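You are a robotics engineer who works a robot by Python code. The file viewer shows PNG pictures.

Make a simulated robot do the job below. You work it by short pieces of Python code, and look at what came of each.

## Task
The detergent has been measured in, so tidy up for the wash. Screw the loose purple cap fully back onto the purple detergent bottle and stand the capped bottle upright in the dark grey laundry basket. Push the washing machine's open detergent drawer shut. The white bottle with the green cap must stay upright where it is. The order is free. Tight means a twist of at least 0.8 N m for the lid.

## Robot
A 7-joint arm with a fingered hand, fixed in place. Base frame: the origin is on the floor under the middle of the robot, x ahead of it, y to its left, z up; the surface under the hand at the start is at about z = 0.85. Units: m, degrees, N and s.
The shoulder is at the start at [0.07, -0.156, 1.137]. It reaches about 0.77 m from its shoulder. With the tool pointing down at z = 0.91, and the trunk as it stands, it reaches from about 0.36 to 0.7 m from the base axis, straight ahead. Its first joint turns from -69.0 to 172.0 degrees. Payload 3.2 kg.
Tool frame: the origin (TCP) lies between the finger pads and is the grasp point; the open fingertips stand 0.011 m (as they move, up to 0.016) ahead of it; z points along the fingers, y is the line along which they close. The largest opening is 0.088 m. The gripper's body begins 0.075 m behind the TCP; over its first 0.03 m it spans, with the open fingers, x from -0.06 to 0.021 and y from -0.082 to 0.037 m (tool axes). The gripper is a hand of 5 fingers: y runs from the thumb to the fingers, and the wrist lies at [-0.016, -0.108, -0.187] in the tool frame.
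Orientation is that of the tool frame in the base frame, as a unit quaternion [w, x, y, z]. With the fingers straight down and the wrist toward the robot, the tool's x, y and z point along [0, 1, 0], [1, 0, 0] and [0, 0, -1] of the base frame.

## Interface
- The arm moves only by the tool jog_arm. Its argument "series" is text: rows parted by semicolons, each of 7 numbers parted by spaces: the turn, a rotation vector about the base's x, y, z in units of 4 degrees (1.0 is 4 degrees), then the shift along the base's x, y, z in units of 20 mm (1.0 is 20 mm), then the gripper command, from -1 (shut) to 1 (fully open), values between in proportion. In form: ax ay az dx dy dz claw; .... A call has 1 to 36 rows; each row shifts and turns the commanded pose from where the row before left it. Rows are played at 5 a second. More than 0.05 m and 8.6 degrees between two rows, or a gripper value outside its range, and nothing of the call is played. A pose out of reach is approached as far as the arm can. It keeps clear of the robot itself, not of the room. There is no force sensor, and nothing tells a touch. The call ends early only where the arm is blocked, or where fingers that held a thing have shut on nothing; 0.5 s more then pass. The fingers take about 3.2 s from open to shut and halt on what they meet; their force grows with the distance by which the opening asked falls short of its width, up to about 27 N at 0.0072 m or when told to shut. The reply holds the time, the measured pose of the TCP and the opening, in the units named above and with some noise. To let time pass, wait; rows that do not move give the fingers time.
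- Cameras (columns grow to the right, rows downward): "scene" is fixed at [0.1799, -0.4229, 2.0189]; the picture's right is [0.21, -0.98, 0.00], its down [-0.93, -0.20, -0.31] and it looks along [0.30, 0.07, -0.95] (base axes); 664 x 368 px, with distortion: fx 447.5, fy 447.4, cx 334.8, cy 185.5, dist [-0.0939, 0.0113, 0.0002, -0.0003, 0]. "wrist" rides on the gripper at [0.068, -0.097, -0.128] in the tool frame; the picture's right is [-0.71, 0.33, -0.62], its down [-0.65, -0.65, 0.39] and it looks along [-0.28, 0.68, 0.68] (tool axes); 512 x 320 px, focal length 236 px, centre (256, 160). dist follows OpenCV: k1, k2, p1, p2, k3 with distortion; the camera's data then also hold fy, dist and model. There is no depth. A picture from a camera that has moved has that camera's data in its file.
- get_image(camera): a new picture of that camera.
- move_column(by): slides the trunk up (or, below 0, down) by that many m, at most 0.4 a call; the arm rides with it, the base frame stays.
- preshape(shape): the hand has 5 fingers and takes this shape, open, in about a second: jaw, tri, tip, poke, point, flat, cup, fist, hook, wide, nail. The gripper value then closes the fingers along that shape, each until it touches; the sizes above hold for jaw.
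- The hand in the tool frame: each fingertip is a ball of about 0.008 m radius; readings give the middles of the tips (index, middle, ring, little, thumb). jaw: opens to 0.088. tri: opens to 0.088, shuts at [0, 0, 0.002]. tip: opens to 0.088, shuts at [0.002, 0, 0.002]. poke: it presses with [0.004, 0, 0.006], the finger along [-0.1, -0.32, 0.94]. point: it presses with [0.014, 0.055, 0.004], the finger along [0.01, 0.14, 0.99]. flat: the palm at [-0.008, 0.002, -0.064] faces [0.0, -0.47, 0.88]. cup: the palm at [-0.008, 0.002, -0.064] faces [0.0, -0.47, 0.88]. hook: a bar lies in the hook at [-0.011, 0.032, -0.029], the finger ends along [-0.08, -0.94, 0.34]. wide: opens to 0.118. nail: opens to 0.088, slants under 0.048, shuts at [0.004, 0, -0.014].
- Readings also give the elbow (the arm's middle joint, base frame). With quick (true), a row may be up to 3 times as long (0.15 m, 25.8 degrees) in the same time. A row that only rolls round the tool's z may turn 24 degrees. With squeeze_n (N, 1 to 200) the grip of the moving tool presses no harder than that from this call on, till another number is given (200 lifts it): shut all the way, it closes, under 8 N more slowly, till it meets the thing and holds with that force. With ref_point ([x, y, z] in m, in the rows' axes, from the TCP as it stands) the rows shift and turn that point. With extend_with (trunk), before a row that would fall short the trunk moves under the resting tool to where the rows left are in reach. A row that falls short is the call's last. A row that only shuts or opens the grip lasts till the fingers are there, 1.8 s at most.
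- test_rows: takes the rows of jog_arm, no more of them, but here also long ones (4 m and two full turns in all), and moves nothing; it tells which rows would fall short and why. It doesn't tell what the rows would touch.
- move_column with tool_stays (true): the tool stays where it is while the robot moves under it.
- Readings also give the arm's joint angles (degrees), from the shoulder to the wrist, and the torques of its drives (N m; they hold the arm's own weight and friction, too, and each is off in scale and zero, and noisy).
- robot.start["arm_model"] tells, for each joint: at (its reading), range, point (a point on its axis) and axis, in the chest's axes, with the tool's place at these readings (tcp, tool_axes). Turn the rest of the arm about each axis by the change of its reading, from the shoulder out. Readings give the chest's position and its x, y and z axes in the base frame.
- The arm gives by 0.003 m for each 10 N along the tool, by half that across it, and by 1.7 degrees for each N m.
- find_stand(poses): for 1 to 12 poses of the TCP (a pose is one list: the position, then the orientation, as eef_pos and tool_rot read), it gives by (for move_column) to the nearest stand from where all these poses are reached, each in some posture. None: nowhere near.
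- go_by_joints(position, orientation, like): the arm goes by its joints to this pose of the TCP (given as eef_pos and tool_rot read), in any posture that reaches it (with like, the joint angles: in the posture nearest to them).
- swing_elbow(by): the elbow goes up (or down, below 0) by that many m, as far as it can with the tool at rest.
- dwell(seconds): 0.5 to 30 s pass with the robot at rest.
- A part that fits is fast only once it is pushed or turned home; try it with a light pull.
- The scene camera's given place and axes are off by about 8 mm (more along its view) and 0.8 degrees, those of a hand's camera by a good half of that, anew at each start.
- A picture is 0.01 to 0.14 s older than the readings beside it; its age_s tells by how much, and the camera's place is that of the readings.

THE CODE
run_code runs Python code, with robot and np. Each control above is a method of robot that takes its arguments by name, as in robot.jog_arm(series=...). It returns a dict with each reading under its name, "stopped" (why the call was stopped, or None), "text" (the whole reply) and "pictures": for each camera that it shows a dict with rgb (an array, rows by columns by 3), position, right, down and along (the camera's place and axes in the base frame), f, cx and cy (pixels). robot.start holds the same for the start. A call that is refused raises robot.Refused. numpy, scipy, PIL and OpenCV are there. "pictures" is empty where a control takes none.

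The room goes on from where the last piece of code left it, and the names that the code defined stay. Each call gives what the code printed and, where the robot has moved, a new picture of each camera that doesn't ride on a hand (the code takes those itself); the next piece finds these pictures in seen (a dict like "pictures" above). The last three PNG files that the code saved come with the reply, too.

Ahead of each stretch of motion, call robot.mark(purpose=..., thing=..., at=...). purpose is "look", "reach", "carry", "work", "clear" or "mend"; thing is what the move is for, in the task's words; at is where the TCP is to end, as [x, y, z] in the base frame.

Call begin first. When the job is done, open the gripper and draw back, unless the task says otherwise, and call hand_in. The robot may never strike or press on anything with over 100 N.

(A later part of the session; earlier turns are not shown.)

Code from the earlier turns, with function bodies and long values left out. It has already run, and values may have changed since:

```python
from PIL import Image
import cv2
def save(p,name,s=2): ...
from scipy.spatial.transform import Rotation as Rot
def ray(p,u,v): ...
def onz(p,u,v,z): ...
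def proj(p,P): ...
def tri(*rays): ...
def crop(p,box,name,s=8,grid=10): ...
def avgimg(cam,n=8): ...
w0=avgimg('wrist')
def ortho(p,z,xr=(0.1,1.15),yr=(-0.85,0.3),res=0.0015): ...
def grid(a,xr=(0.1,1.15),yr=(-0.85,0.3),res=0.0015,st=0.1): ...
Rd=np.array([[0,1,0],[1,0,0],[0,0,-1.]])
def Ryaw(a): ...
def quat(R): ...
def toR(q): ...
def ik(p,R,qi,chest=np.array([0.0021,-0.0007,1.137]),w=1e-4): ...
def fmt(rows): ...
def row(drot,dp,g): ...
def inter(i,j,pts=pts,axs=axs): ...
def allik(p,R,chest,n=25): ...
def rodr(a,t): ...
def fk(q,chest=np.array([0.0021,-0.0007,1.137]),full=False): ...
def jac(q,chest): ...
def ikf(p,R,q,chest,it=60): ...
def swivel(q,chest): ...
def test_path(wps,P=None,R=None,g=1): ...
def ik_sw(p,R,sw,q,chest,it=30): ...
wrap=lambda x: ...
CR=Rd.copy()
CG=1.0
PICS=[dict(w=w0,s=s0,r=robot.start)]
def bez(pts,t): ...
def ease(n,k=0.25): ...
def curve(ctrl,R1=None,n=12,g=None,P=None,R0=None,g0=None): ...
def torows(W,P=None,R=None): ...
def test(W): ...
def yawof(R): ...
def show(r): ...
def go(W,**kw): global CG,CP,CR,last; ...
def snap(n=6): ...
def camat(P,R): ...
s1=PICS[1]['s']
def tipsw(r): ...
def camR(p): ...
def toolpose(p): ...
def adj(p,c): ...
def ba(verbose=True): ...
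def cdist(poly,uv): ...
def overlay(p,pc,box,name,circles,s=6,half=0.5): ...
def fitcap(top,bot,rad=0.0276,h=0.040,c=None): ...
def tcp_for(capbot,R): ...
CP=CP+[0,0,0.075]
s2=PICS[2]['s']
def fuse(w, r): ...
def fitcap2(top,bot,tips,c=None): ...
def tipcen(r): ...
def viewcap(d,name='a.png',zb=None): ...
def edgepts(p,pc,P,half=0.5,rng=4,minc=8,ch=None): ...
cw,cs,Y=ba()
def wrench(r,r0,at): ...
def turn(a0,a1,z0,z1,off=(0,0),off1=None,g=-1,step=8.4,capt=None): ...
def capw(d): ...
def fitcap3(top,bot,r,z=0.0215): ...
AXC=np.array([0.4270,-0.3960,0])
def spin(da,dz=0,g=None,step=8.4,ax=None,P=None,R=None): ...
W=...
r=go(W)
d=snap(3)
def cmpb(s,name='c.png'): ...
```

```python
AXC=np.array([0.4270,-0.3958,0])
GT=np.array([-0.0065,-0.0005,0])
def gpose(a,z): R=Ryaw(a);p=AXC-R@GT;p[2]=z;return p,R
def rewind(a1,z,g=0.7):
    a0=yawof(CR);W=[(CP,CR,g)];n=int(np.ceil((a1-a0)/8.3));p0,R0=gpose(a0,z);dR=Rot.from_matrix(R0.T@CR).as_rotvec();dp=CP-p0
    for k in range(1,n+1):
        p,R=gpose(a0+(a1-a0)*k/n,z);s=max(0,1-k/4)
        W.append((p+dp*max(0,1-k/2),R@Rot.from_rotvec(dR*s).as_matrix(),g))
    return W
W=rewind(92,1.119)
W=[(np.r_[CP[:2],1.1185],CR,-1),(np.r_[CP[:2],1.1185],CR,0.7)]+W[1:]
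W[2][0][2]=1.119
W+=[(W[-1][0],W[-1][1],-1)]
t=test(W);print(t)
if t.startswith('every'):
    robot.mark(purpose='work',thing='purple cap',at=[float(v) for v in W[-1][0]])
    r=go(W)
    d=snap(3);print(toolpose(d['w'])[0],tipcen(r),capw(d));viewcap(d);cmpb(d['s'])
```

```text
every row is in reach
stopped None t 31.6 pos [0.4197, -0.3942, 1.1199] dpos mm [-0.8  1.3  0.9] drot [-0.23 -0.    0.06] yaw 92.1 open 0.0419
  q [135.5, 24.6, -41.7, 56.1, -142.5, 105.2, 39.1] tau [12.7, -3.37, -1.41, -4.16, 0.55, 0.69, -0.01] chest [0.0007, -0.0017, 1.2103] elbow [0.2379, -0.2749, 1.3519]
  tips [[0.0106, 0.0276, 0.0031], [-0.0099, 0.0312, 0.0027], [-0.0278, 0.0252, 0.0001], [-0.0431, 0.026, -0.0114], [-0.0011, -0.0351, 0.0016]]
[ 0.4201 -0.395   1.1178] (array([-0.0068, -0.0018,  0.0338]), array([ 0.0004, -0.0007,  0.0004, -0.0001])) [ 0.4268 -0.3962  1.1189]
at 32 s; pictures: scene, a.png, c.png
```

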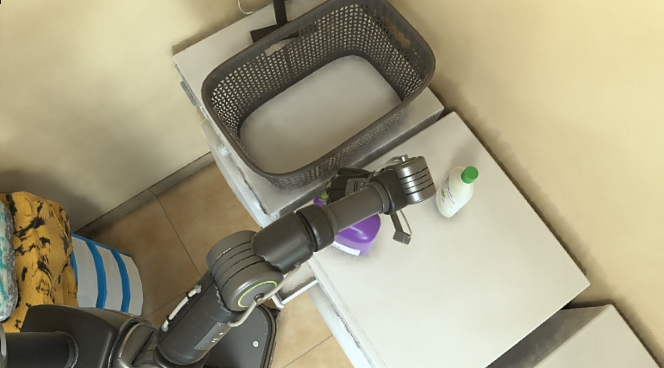

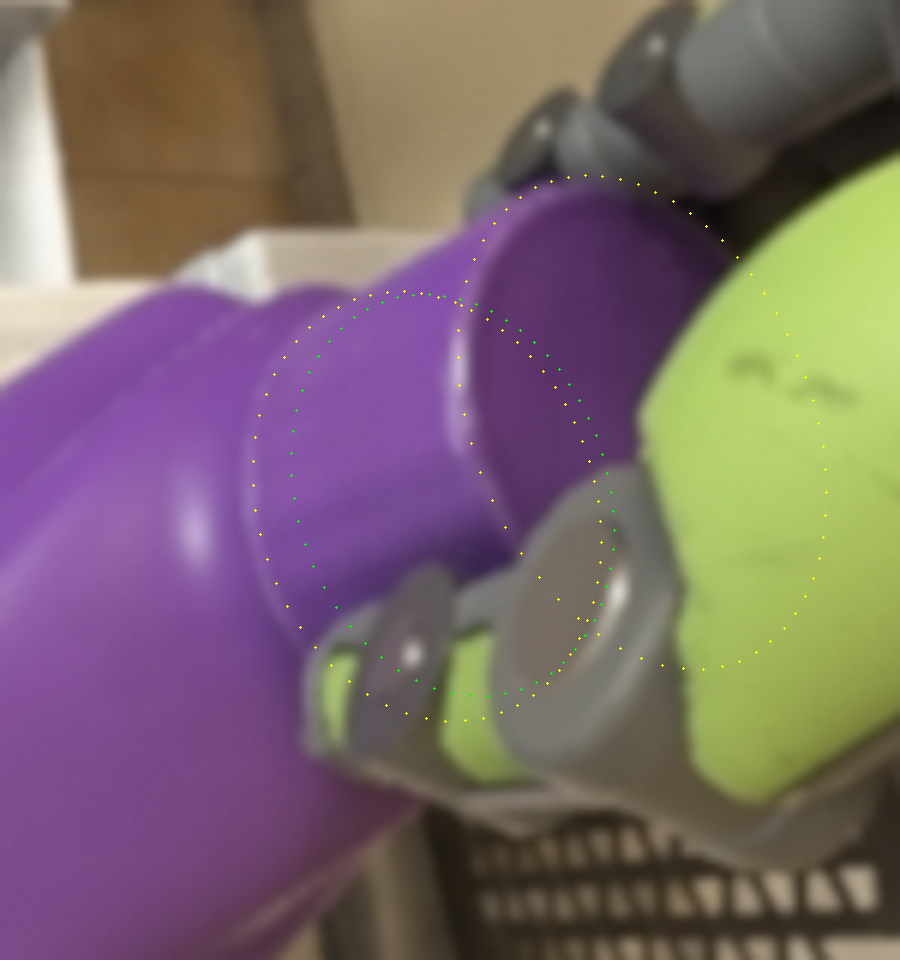

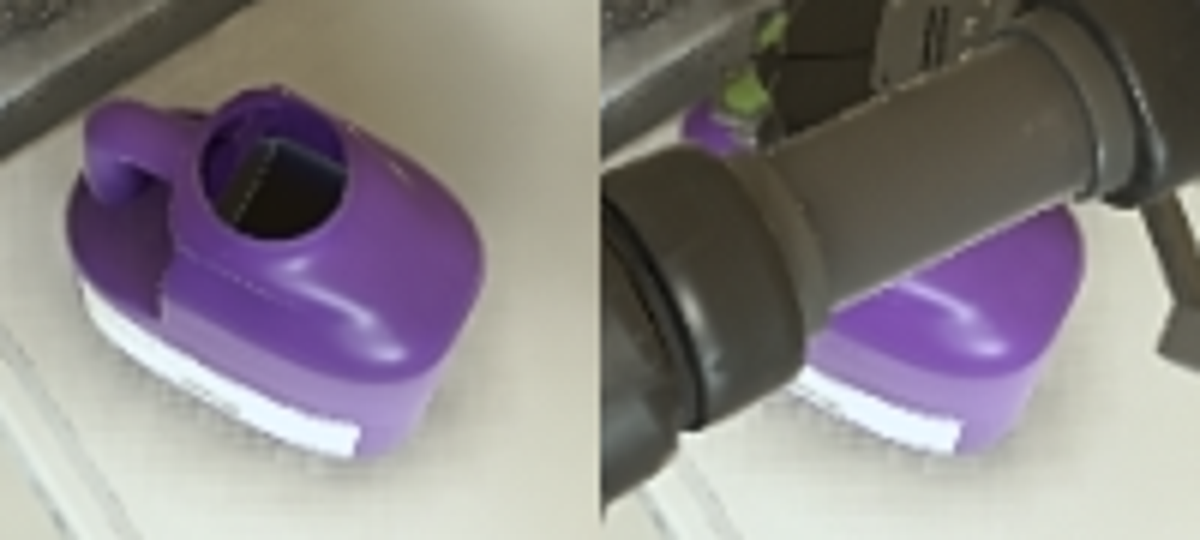

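```python
for da in (-127,-124,-120):
    W=spin(da,-0.0015)
    W=[(p+[0,0,-0.0035*min(1,(k+1)/2)],R,g) for k,(p,R,g) in enumerate(W)]
    t=test(W);print(da,t[:120])
    if t.startswith('every'):break
robot.mark(purpose='work',thing='purple cap',at=[float(v) for v in W[-1][0]])
r=go(W)
d=snap(3);print(toolpose(d['w'])[0],tipcen(r),capw(d));viewcap(d);cmpb(d['s']);save(d['w'],'w.png',2)
```

```text
-127 every row is in reach
stopped None t 35.6 pos [0.4297, -0.3909, 1.1169] dpos mm [-1.4 -0.1  2.9] drot [ 0.11 -0.2   0.18] yaw -34.8 open 0.0418
  q [152.5, -19.5, -52.0, 118.3, -110.7, 34.9, 128.4] tau [7.38, -0.88, -3.0, -2.06, 0.14, 0.09, 0.09] chest [0.0002, -0.0016, 1.2102] elbow [0.1962, -0.0938, 1.4171]
  tips [[0.0091, 0.0275, 0.003], [-0.0099, 0.0312, 0.0027], [-0.0278, 0.0252, 0.0001], [-0.0431, 0.026, -0.0114], [0.0003, -0.0341, 0.0022]]
[ 0.4305 -0.3907  1.1167] (array([-0.0076, -0.0017,  0.0334]), array([ 0.0002, -0.0004,  0.0002, -0.    ])) [ 0.4243 -0.3961  1.1168]
at 36 s; pictures: scene, a.png, c.png, w.png
```

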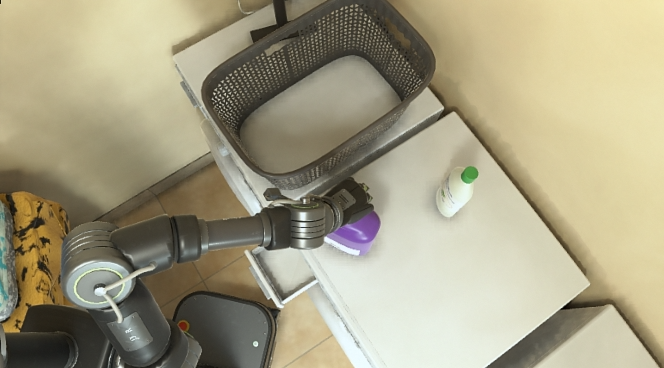

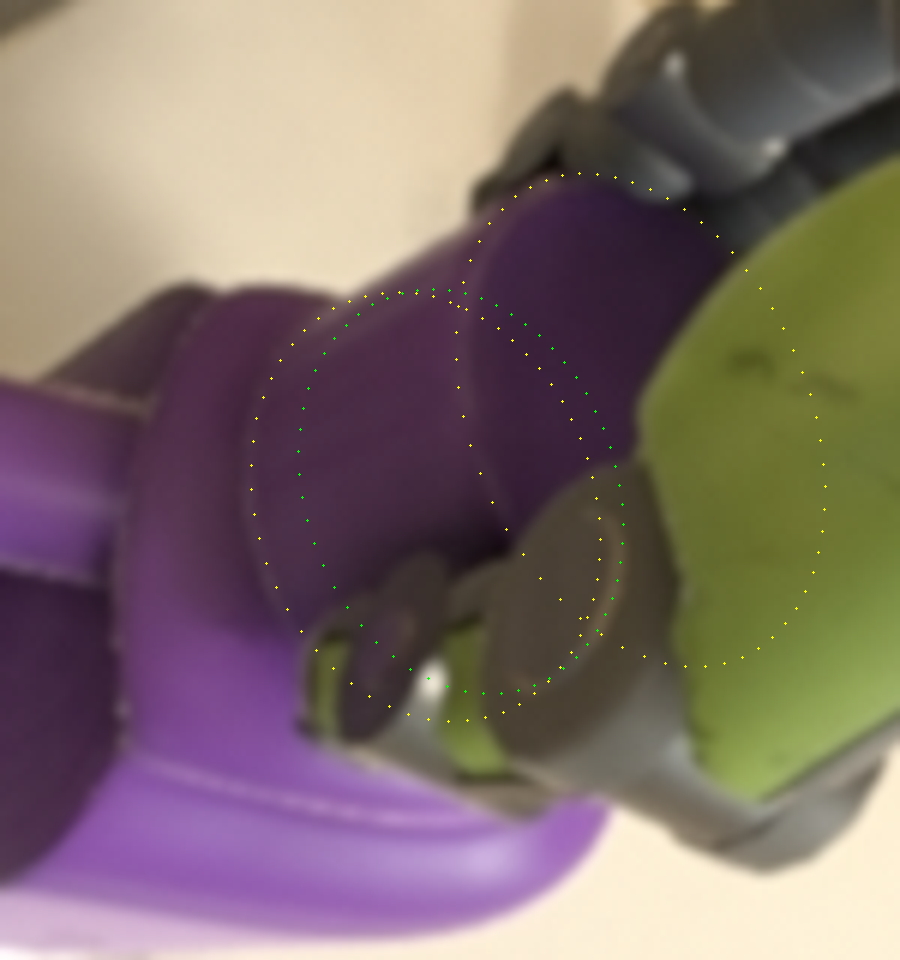

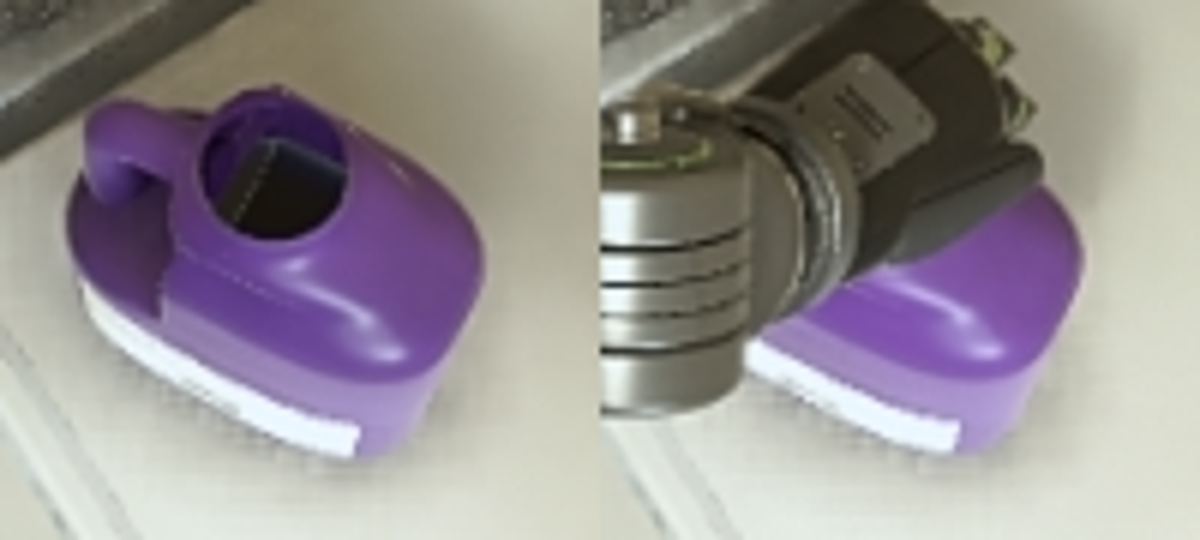

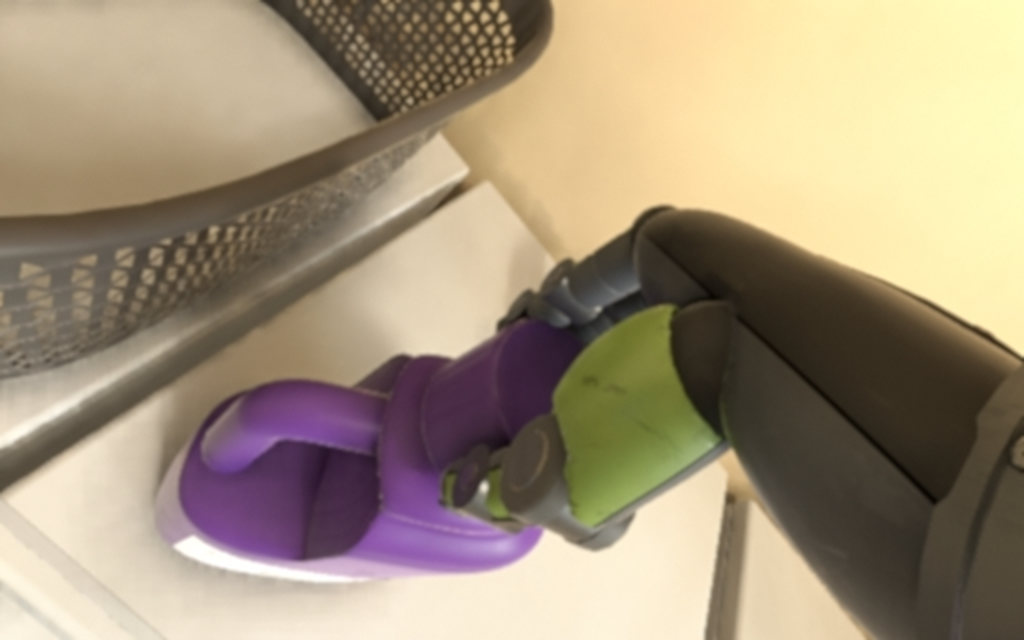

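```python
SC=adj(s2,cs)
def WC(d):
    c=adj(fuse(d['w'],d['r']),cw);c['cx']-=.5;c['cy']-=.5;return c
wl=WC(PICS[-1]);wA=WC(dict(w=w0,r=robot.start));wB=WC(PICS[1])
# rim centre line in the scene picture
rim_s=[(203,93),(207,108),(221,130),(236,151),(250,166),(263,173.5),(278,175.3),(292,172.5),(306,166),(335,151),(360,134),(385,116),(410,97),(426,81),(434,66),(431,50),(420,33),(405,15)]
for z in (1.07,1.08,1.09,1.10):
    P=np.array([onz(SC,u,v,z) for u,v in rim_s])
    if z==1.07: ims=[np.array(Image.fromarray(c['rgb']).resize((1024,640),Image.BICUBIC)) for c in (wl,wB)]
    for im,c in zip(ims,(wl,wB)):
        uv=(proj(c,P)+.5)*2;cv2.polylines(im,[uv.astype(np.int32)],False,{1.07:(255,0,0),1.08:(0,255,0),1.09:(0,0,255),1.10:(255,255,0)}[z],1)
Image.fromarray(np.vstack([ims[0][:350,:700],ims[1][:250,:700]])).resize((1400,1200)).save('a.png')
RIM=np.array([onz(SC,u,v,1.085) for u,v in rim_s]);print(RIM)
FLOOR=np.array([onz(SC,u,v,0.852) for u,v in [(402,101),(380,73),(365,58),(350,54),(333,59),(300,78),(260,104),(243,121),(239,135),(243,147),(250,158),(258,167)]]);print(FLOOR)
print('outer bottom',np.array([onz(SC,u,v,0.85) for u,v in [(268,181),(276,187),(288,190),(300,187),(330,170),(360,149),(400,120)]]))
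print('bottle',np.array([onz(SC,u,v,z) for u,v,z in [(380,224,1.03),(367,243,1.03),(311,217,.98),(314,200,1.07),(360,256,.86),(313,228,.87)]]))
```

```text
[[ 0.6345 -0.0148  1.085 ]
 [ 0.5986 -0.0358  1.085 ]
 [ 0.5513 -0.0838  1.085 ]
 [ 0.5086 -0.1314  1.085 ]
 [ 0.4805 -0.1714  1.085 ]
 [ 0.4693 -0.204   1.085 ]
 [ 0.4719 -0.2372  1.085 ]
 [ 0.4844 -0.2657  1.085 ]
 [ 0.5053 -0.2923  1.085 ]
 [ 0.5528 -0.3475  1.085 ]
 [ 0.6045 -0.3942  1.085 ]
 [ 0.6604 -0.4419  1.085 ]
 [ 0.7208 -0.4908  1.085 ]
 [ 0.771  -0.5218  1.085 ]
 [ 0.8161 -0.5352  1.085 ]
 [ 0.8596 -0.5224  1.085 ]
 [ 0.903  -0.4894  1.085 ]
 [ 0.949  -0.4451  1.085 ]]
[[ 0.8377 -0.4875  0.852 ]
 [ 0.9166 -0.4092  0.852 ]
 [ 0.9586 -0.3563  0.852 ]
 [ 0.9632 -0.3095  0.852 ]
 [ 0.9355 -0.2629  0.852 ]
 [ 0.8518 -0.1808  0.852 ]
 [ 0.745  -0.0868  0.852 ]
 [ 0.6828 -0.0529  0.852 ]
 [ 0.6384 -0.0534  0.852 ]
 [ 0.6052 -0.0743  0.852 ]
 [ 0.5773 -0.1022  0.852 ]
 [ 0.5561 -0.1308  0.852 ]]
outer bottom [[ 0.5229 -0.1674  0.85  ]
 [ 0.5106 -0.193   0.85  ]
 [ 0.509  -0.2269  0.85  ]
 [ 0.5238 -0.2569  0.85  ]
 [ 0.5881 -0.3265  0.85  ]
 [ 0.6659 -0.3957  0.85  ]
 [ 0.7772 -0.4913  0.85  ]]
bottle [[ 0.4232 -0.4769  1.03  ]
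 [ 0.3752 -0.4562  1.03  ]
 [ 0.4191 -0.3174  0.98  ]
 [ 0.4372 -0.3247  1.07  ]
 [ 0.371  -0.4508  0.86  ]
 [ 0.4163 -0.3177  0.87  ]]
at 36 s; pictures: a.png
```

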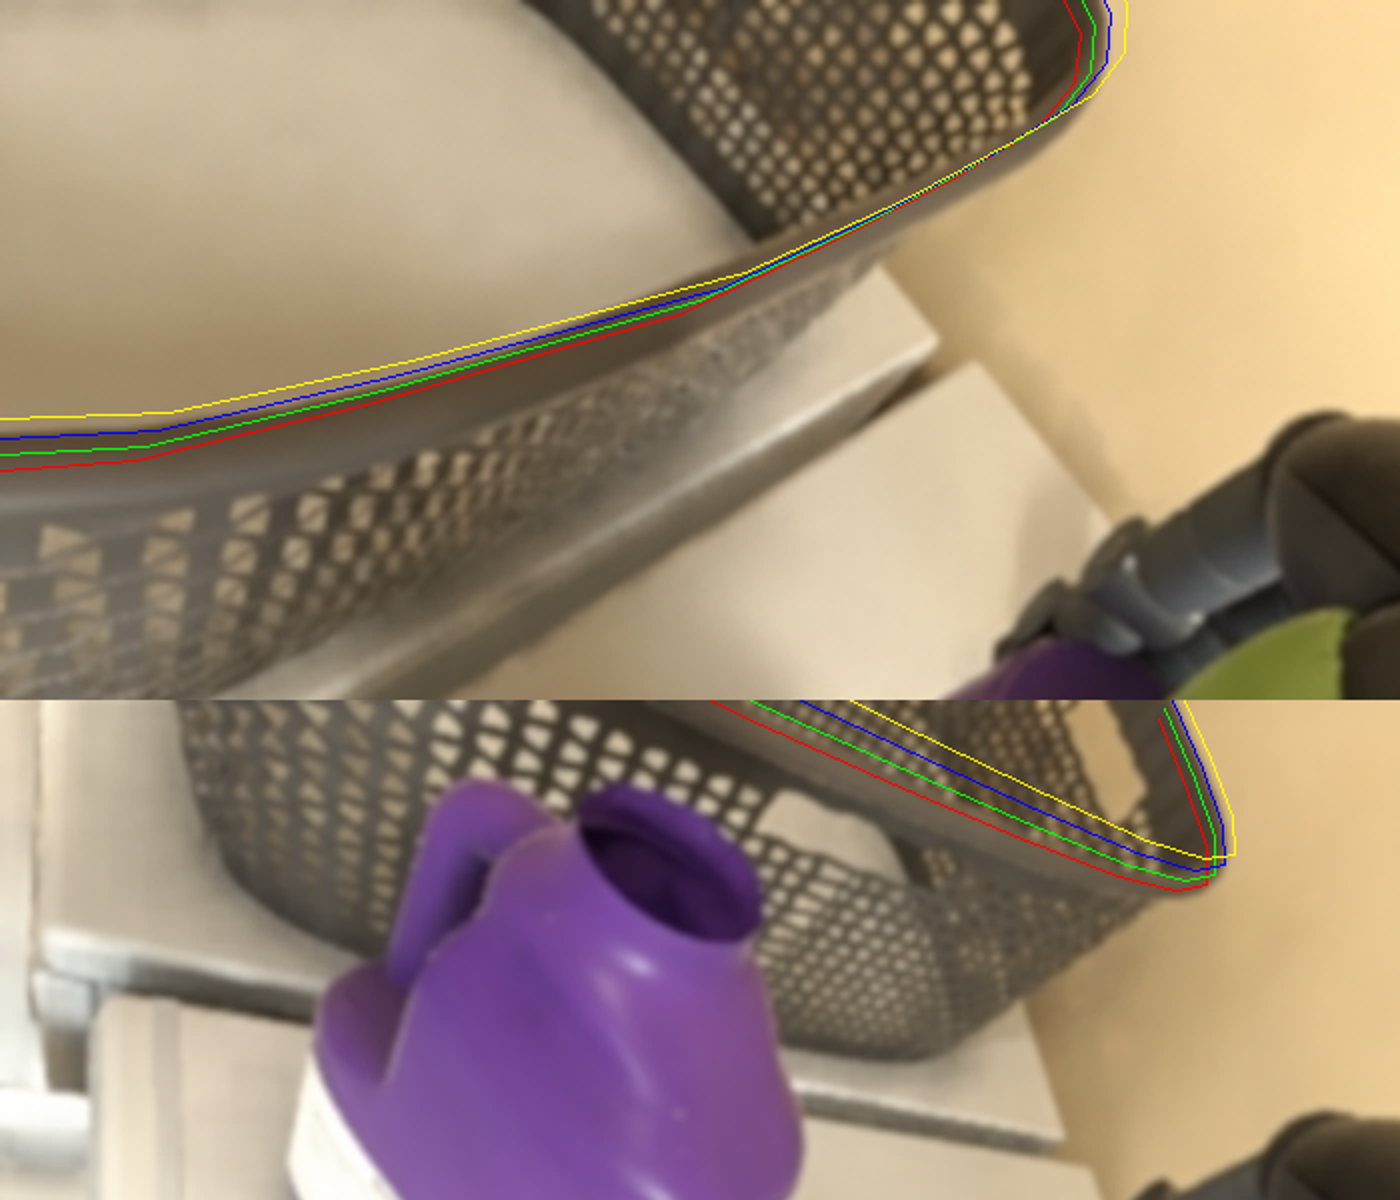

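```python
def Rtilt(a,t): return Rot.from_euler('z',a,degrees=True).as_matrix()@Rot.from_euler('y',-t,degrees=True).as_matrix()@Rd
for tl in (0,8,15):
    w=[(np.array([0.43,-0.38,1.25]),Ryaw(-30)),(np.array([0.44,-0.36,1.38]),Ryaw(-25))]+[(np.array([x,-0.22,1.38]),Rtilt(-5,tl)) for x in (0.50,0.52,0.54,0.56,0.58,0.60,0.62)]
    print(tl,test_path(w,CP,CR,-1)[:200])
for x in (0.62,0.65,0.68):
    w=[(np.array([0.43,-0.38,1.25]),Ryaw(-30))]+[(np.array([x,-0.22,z]),Rtilt(-5,0)) for z in (1.12,1.2,1.25,1.28,1.31,1.34,1.37)]
    print(x,test_path(w,CP,CR,-1)[:200])
```

```text
0 would fall short: row 9 (row 9: joint 7 at its end (1 is at the shoulder); short by 0.021 m and 0.0 degrees; no clear posture reaches the last pose from here; it does with the tool turned by [-1.0, -1
8 would fall short: row 3, 4 (row 3: the arm would meet the robot's body; short by 0.061 m and 8.0 degrees; another posture of the arm reaches the last pose; with extend_with the robot looks for a place
15 would fall short: row 3, 4, 5, 6 (row 3: the arm would meet the robot's body; short by 0.093 m and 15.0 degrees; another posture of the arm reaches the last pose; with extend_with the robot looks for 
0.62 would fall short: row 8 (row 8: joint 7 at its end (1 is at the shoulder); short by 0.019 m and 0.0 degrees; no clear posture reaches the last pose from here; it does with the tool turned by [-1.0, -1
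0.65 would fall short: row 7, 8 (row 7: joint 7 at its end (1 is at the shoulder); short by 0.032 m and 0.0 degrees; no clear posture reaches the last pose from here; it does with the tool turned by [19.0,
0.68 would fall short: row 5, 6, 7, 8 (row 5: joint 7 at its end (1 is at the shoulder); short by 0.026 m and 0.0 degrees; no clear posture reaches the last pose from here; it does with the tool turned by
at 36 s; pictures: scene
```

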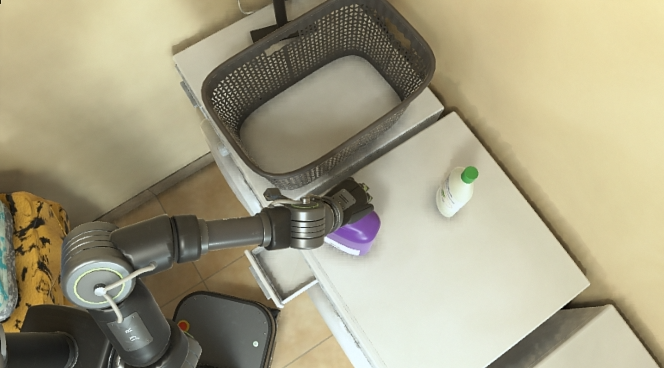

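```python
AXC=np.array([0.4272,-0.3960,0]);GT=np.array([-0.0060,-0.0010,0])
W=rewind(88,1.117)
W=[(np.r_[CP[:2],1.1165],CR,-1),(np.r_[CP[:2],1.1165],CR,0.7)]+W[1:]
W[2][0][2]=1.117
W+=[(W[-1][0],W[-1][1],-1)]
t=test(W);print(t)
if t.startswith('every'):
    robot.mark(purpose='work',thing='purple cap',at=[float(v) for v in W[-1][0]])
    r=go(W)
    d=snap(3);print(toolpose(d['w'])[0],tipcen(r),capw(d));viewcap(d,'b.png')
    if 0.036<r['opening']<0.046:
        W=spin(-75,-0.001)
        W=[(p+np.array([0.001,-0.001,-0.008])*min(1,(k+1)/5),R,g) for k,(p,R,g) in enumerate(W)]
        robot.mark(purpose='work',thing='purple cap',at=[float(v) for v in W[-1][0]])
        r=go(W)
        d=snap(3);print(toolpose(d['w'])[0],yawof(toolpose(d['w'])[1]),tipcen(r),capw(d));viewcap(d);cmpb(d['s'])
```

```text
every row is in reach
stopped None t 42.4 pos [0.4197, -0.3943, 1.116] dpos mm [-1.5  0.5 -1. ] drot [-0.23 -0.23 -0.29] yaw 87.7 open 0.0437
  q [137.1, 24.1, -42.7, 59.5, -141.1, 102.3, 41.4] tau [13.08, -3.96, -1.11, -3.89, 0.82, 0.76, -0.01] chest [-0.0004, -0.0016, 1.2123] elbow [0.2332, -0.2739, 1.3575]
  tips [[0.0095, 0.0288, 0.0026], [-0.011, 0.0324, 0.0029], [-0.0281, 0.027, 0.001], [-0.0438, 0.0294, -0.0133], [0.0001, -0.033, 0.0021]]
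[ 0.4197 -0.3945  1.1158] (array([-0.0079, -0.0004,  0.0336]), array([ 0.0004, -0.0007,  0.0004, -0.0001])) [ 0.4276 -0.3951  1.1159]
stopped None t 44.7 pos [0.4296, -0.3907, 1.115] dpos mm [1.8 0.2 7. ] drot [-0.61 -0.4   0.81] yaw 13.8 open 0.0425
  q [154.3, 2.2, -54.1, 104.0, -114.2, 58.7, 80.2] tau [4.98, -0.54, -2.22, -0.32, -0.23, -0.14, 0.31] chest [-0.0014, -0.0014, 1.2108] elbow [0.1912, -0.1909, 1.426]
  tips [[0.0093, 0.028, 0.0031], [-0.0087, 0.0336, 0.0036], [-0.0282, 0.0292, 0.0003], [-0.0432, 0.0279, -0.0135], [-0.0048, -0.0329, 0.0013]]
[ 0.4288 -0.3917  1.114 ] 13.738146608819559 (array([-0.0104,  0.0003,  0.0337]), array([ 0.0002, -0.0004,  0.0002, -0.    ])) [ 0.432  -0.4012  1.1146]
at 45 s; pictures: scene, b.png, a.png, c.png
```

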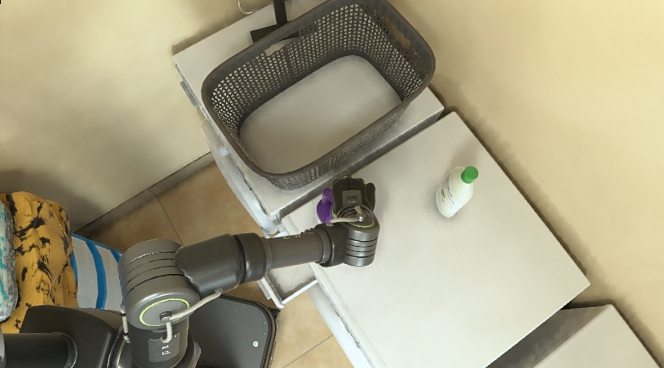

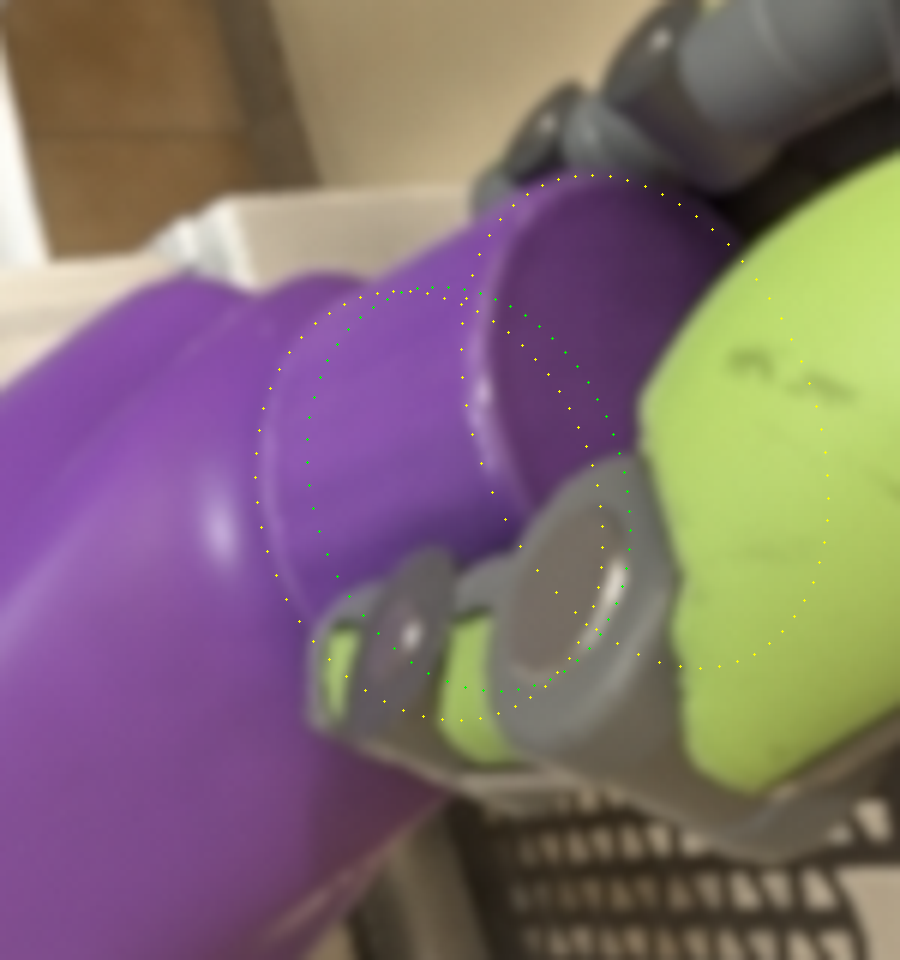

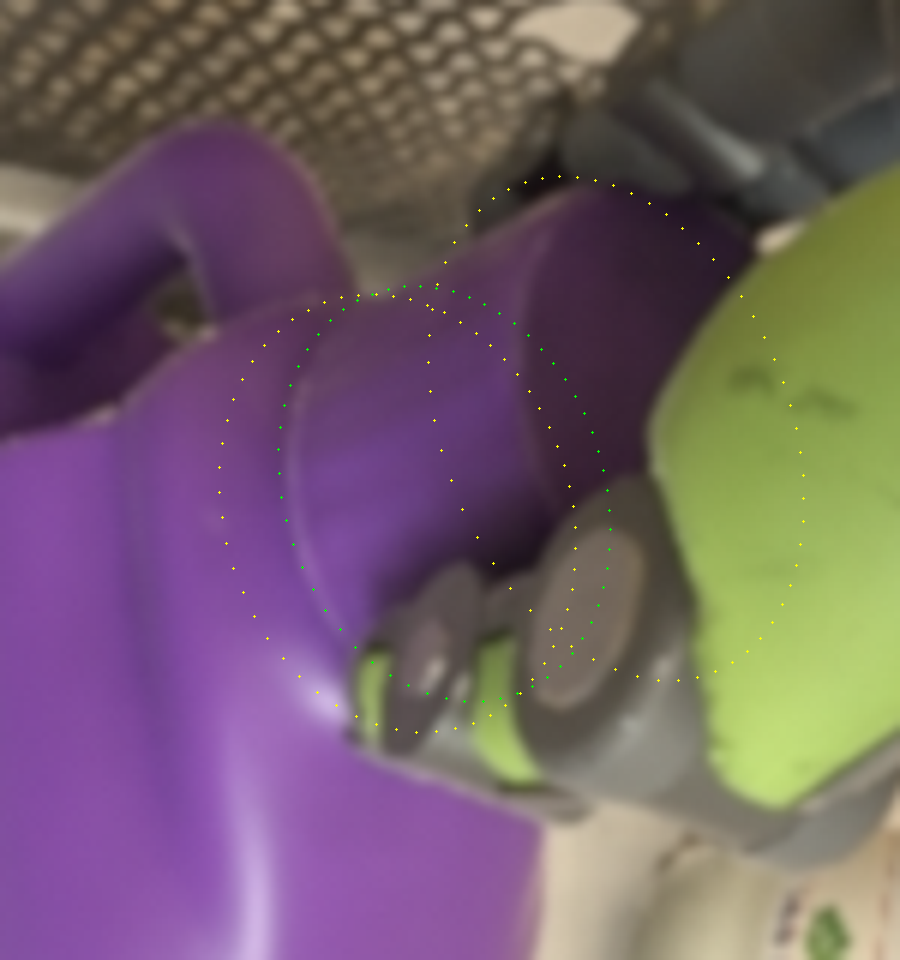

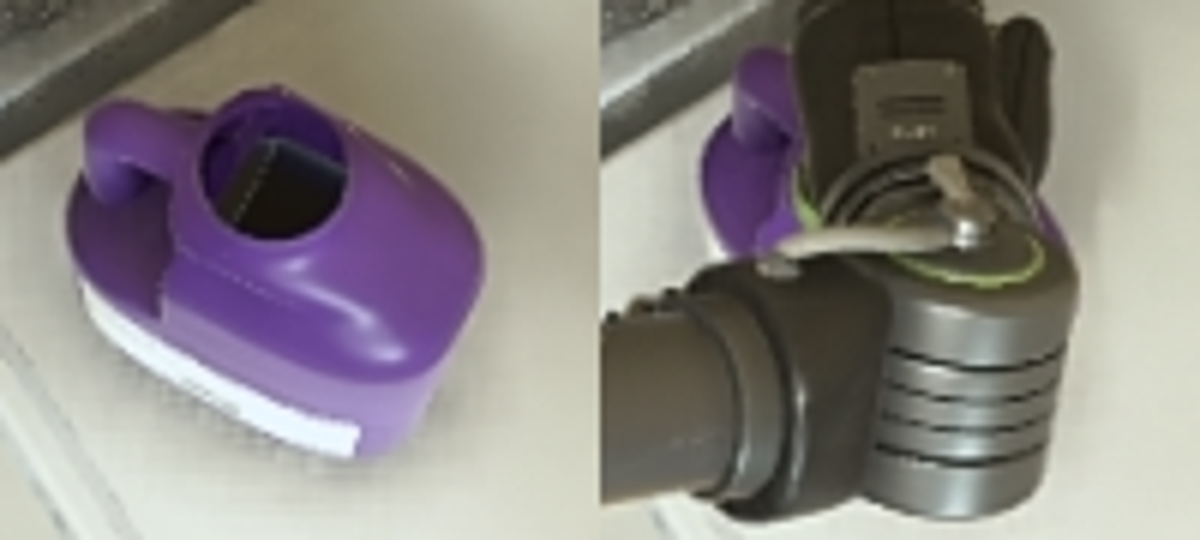

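```python
free=[robot.start]+[PICS[i]['r'] for i in (1,2,5,7,8,9,10)]
def gfeat(r):
    q=np.array(r['joint angles']);p,R,pts,axs=fk(q,np.array(r['chest position']),True);gz=np.array([0,0,9.81])
    cols=[]
    for P,n in ((pts[3],3),(pts[5],4)):
        c=np.zeros(7);c[:n]=(np.cross(axs,P-pts)@gz)[:n];cols.append(c)
    for k in range(3): cols.append(np.cross(axs,R[:,k])@gz)
    return np.c_[np.array(cols).T,np.eye(7)]
SG=np.array([.45,.4,.35,.3,.17,.17,.035])
A=np.vstack([gfeat(r)/SG[:,None] for r in free]);b=np.concatenate([np.array(r['joint torques'])/SG for r in free])
GP=np.linalg.lstsq(np.vstack([A,np.c_[np.zeros((7,5)),np.diag(1/SG)]]),np.r_[b,np.zeros(7)],rcond=None)[0];print(GP)
print(np.std([np.array(r['joint torques'])-gfeat(r)@GP for r in free],0))
def wr(r,capt=None):
    q=np.array(r['joint angles']);p,R,pts,axs=fk(q,np.array(r['chest position']),True);at=p+R@(np.r_[tipcen(r)[0][:2],0] if capt is None else capt)
    J=np.vstack([np.cross(axs,at-pts).T,axs.T]);dt=np.array(r['joint torques'])-gfeat(r)@GP
    pr=np.diag(1/np.array([4,4,50,.25,.25,3.]));M=np.vstack([J.T/SG[:,None],pr])
    F=np.linalg.lstsq(M,np.r_[-dt/SG,np.zeros(6)],rcond=None)[0];return F.round(2),np.sqrt(np.diag(np.linalg.inv(M.T@M))).round(2)
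for i in range(4,len(PICS)):print(i,wr(PICS[i]['r']))
d=PICS[-1];d['w']=avgimg('wrist',8);save(d['w'],'w.png',3)
a=np.hstack([PICS[i]['w']['rgb'][140:265,195:310] for i in (-2,-1)]);a=(255*(a/255)**0.7).astype(np.uint8);Image.fromarray(a).resize((230*7,125*7),Image.BICUBIC).save('b.png')
```

```text
[ 2.254   1.6674  0.0027  0.0834  0.124   1.8137  1.5981 -0.8063  0.3998
  0.0664  0.0177  0.0099]
[0.8321 0.6317 0.3292 0.2641 0.1548 0.1198 0.0309]
4 (array([-1.73, -4.88,  7.56,  0.03, -0.08, -0.08]), array([1.1 , 1.11, 0.86, 0.19, 0.19, 0.12]))
5 (array([ 1.53,  0.41, -2.27,  0.04,  0.14,  0.05]), array([1.11, 1.12, 0.86, 0.19, 0.19, 0.12]))
6 (array([-1.68, -1.86, 14.54,  0.07, -0.08,  0.  ]), array([1.1 , 1.1 , 0.86, 0.19, 0.19, 0.12]))
7 (array([-0.21,  1.39, -0.87, -0.02,  0.  , -0.06]), array([0.99, 1.05, 0.84, 0.2 , 0.18, 0.13]))
8 (array([ 0.91, -0.96, -1.62,  0.08,  0.08,  0.08]), array([1.  , 1.04, 0.85, 0.2 , 0.18, 0.13]))
9 (array([-0.33, -0.51,  0.34, -0.01,  0.16,  0.05]), array([1.  , 1.03, 0.86, 0.2 , 0.18, 0.13]))
10 (array([-1.35, -0.48,  0.57,  0.03,  0.05,  0.04]), array([1.  , 1.03, 0.87, 0.2 , 0.18, 0.13]))
11 (array([-3.13, -0.71,  6.52,  0.01, -0.15, -0.06]), array([1.  , 1.03, 0.87, 0.2 , 0.18, 0.13]))
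12 (array([ 0.54, -1.15,  6.35,  0.27, -0.28,  0.35]), array([1.11, 1.15, 1.05, 0.2 , 0.22, 0.14]))
13 (array([ 0.25,  0.88, -1.82, -0.08,  0.1 ,  0.02]), array([1.1 , 1.06, 0.84, 0.19, 0.2 , 0.12]))
14 (array([ 1.32, -3.71,  3.39,  0.31, -0.17,  0.31]), array([1.09, 1.15, 1.05, 0.2 , 0.21, 0.13]))
15 (array([ 0.33, -0.56, -2.16, -0.04,  0.18,  0.06]), array([1.09, 1.05, 0.84, 0.19, 0.19, 0.12]))
16 (array([ 1.11, -0.57, 11.05,  0.03, -0.05,  0.4 ]), array([1.07, 1.02, 0.93, 0.2 , 0.2 , 0.13]))
at 45 s; pictures: w.png, b.png
```

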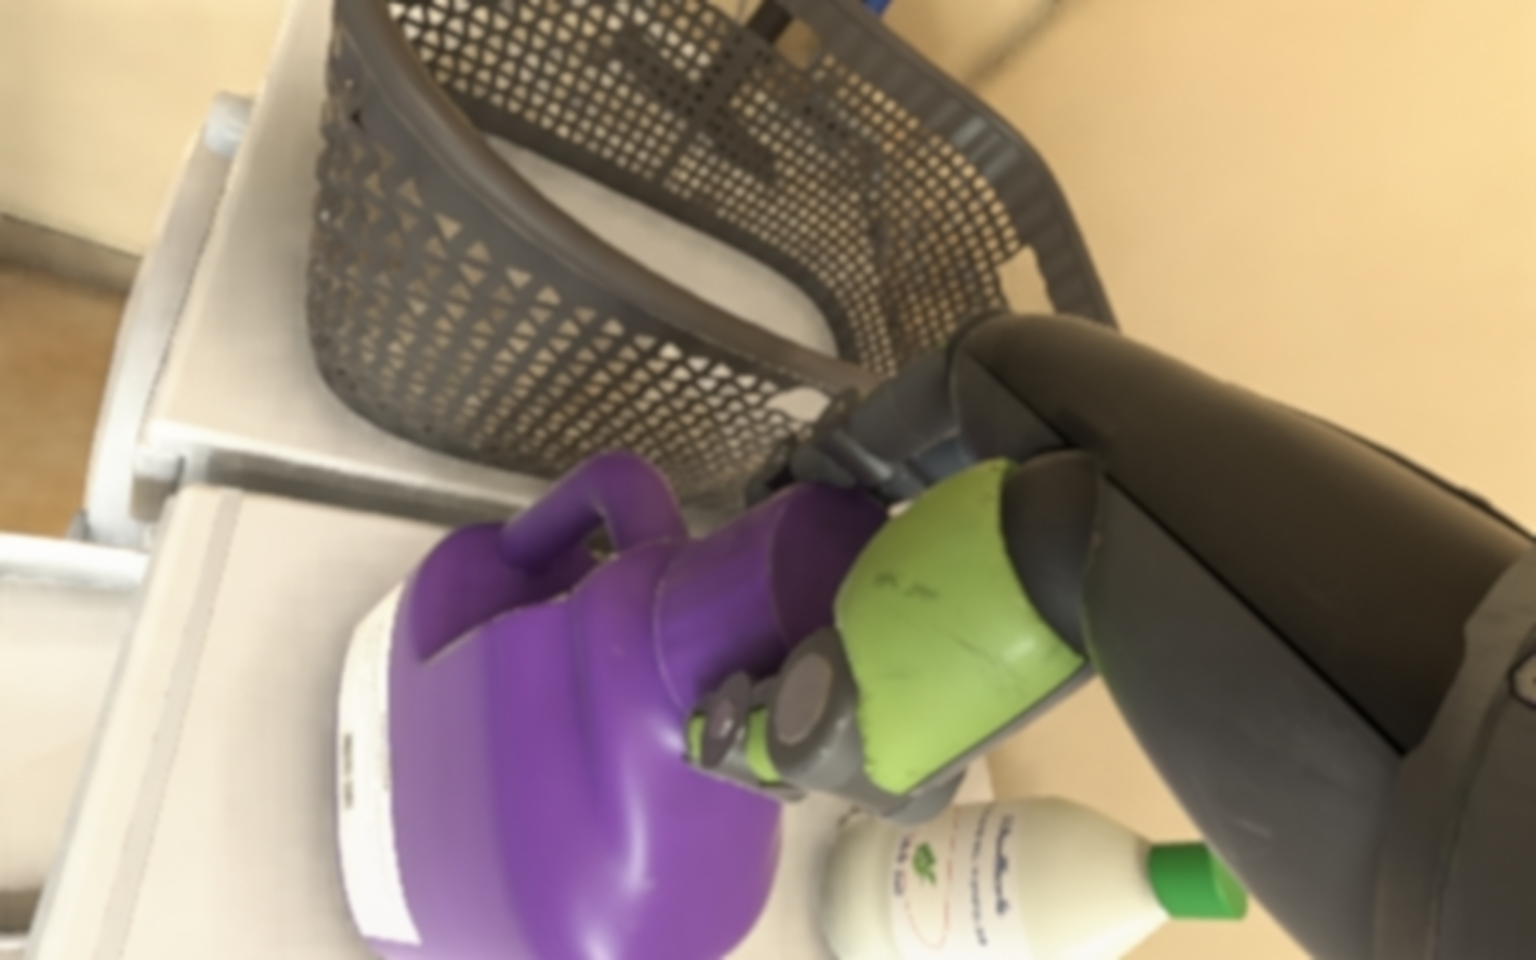

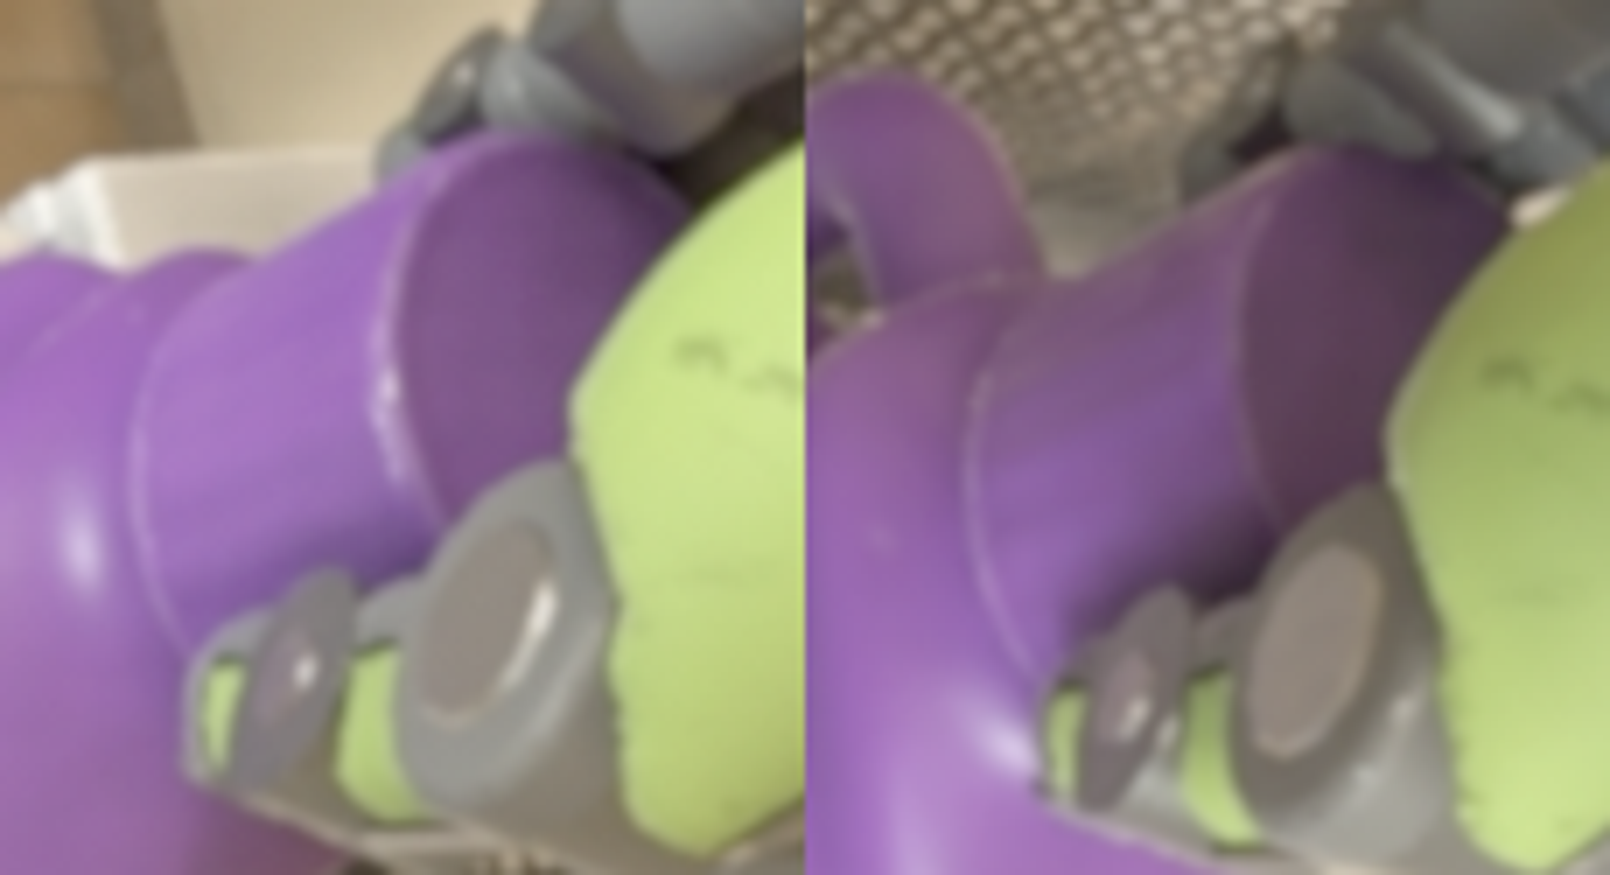

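```python
AXC=CP+CR@np.array([-0.0104,0.0003,0]);AXC[2]=0;print(AXC)
W=[(CP+[0,0,-0.003*k],CR,-1) for k in (1,2,3)]
W2=spin(-15,0,step=4,P=W[-1][0]);W+=[(p+R[:,0]*0.0015*(k+1)/len(W2),R,g) for k,(p,R,g) in enumerate(W2)]
robot.mark(purpose='work',thing='purple cap',at=[float(v) for v in W[-1][0]])
r=go(W)
d=snap(6);print(toolpose(d['w'])[0],yawof(toolpose(d['w'])[1])-yawof(CR),tipcen(r),capw(d),wr(r));cmpb(d['s']);save(d['w'],'w.png',2)
def cmpw(name='b.png',idx=(-2,-1)):
    a=np.hstack([PICS[i]['w']['rgb'][140:275,185:310] for i in idx]);a=(255*(a/255)**0.7).astype(np.uint8);Image.fromarray(a).resize((a.shape[1]*6,a.shape[0]*6),Image.BICUBIC).save(name)
cmpw()
```

```text
[ 0.4305 -0.401   0.    ]
stopped None t 46.5 pos [0.4286, -0.3864, 1.1114] dpos mm [-2.   2.7 12.4] drot [-0.75 -1.04  0.7 ] yaw -1.3 open 0.041
  q [154.1, -4.9, -53.9, 111.4, -106.9, 50.1, 88.7] tau [0.03, 0.85, -1.48, 1.26, -0.85, -1.33, 0.34] chest [-0.0027, 0.0014, 1.2115] elbow [0.1918, -0.1557, 1.429]
  tips [[0.0098, 0.0236, 0.0025], [-0.009, 0.0347, 0.0031], [-0.0277, 0.0328, 0.0], [-0.0432, 0.0279, -0.0135], [-0.0113, -0.0321, 0.0004]]
[ 0.4296 -0.3858  1.1113] 0.6754287698380255 (array([-0.0155,  0.0014,  0.0338]), array([-0.0001,  0.0002, -0.0001,  0.    ])) [ 0.4302 -0.4017  1.1115] (array([-3.55,  2.18, 21.02,  0.49, -0.53,  0.85]), array([1.1 , 1.06, 0.99, 0.2 , 0.2 , 0.13]))
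at 47 s; pictures: scene, c.png, w.png, b.png
```

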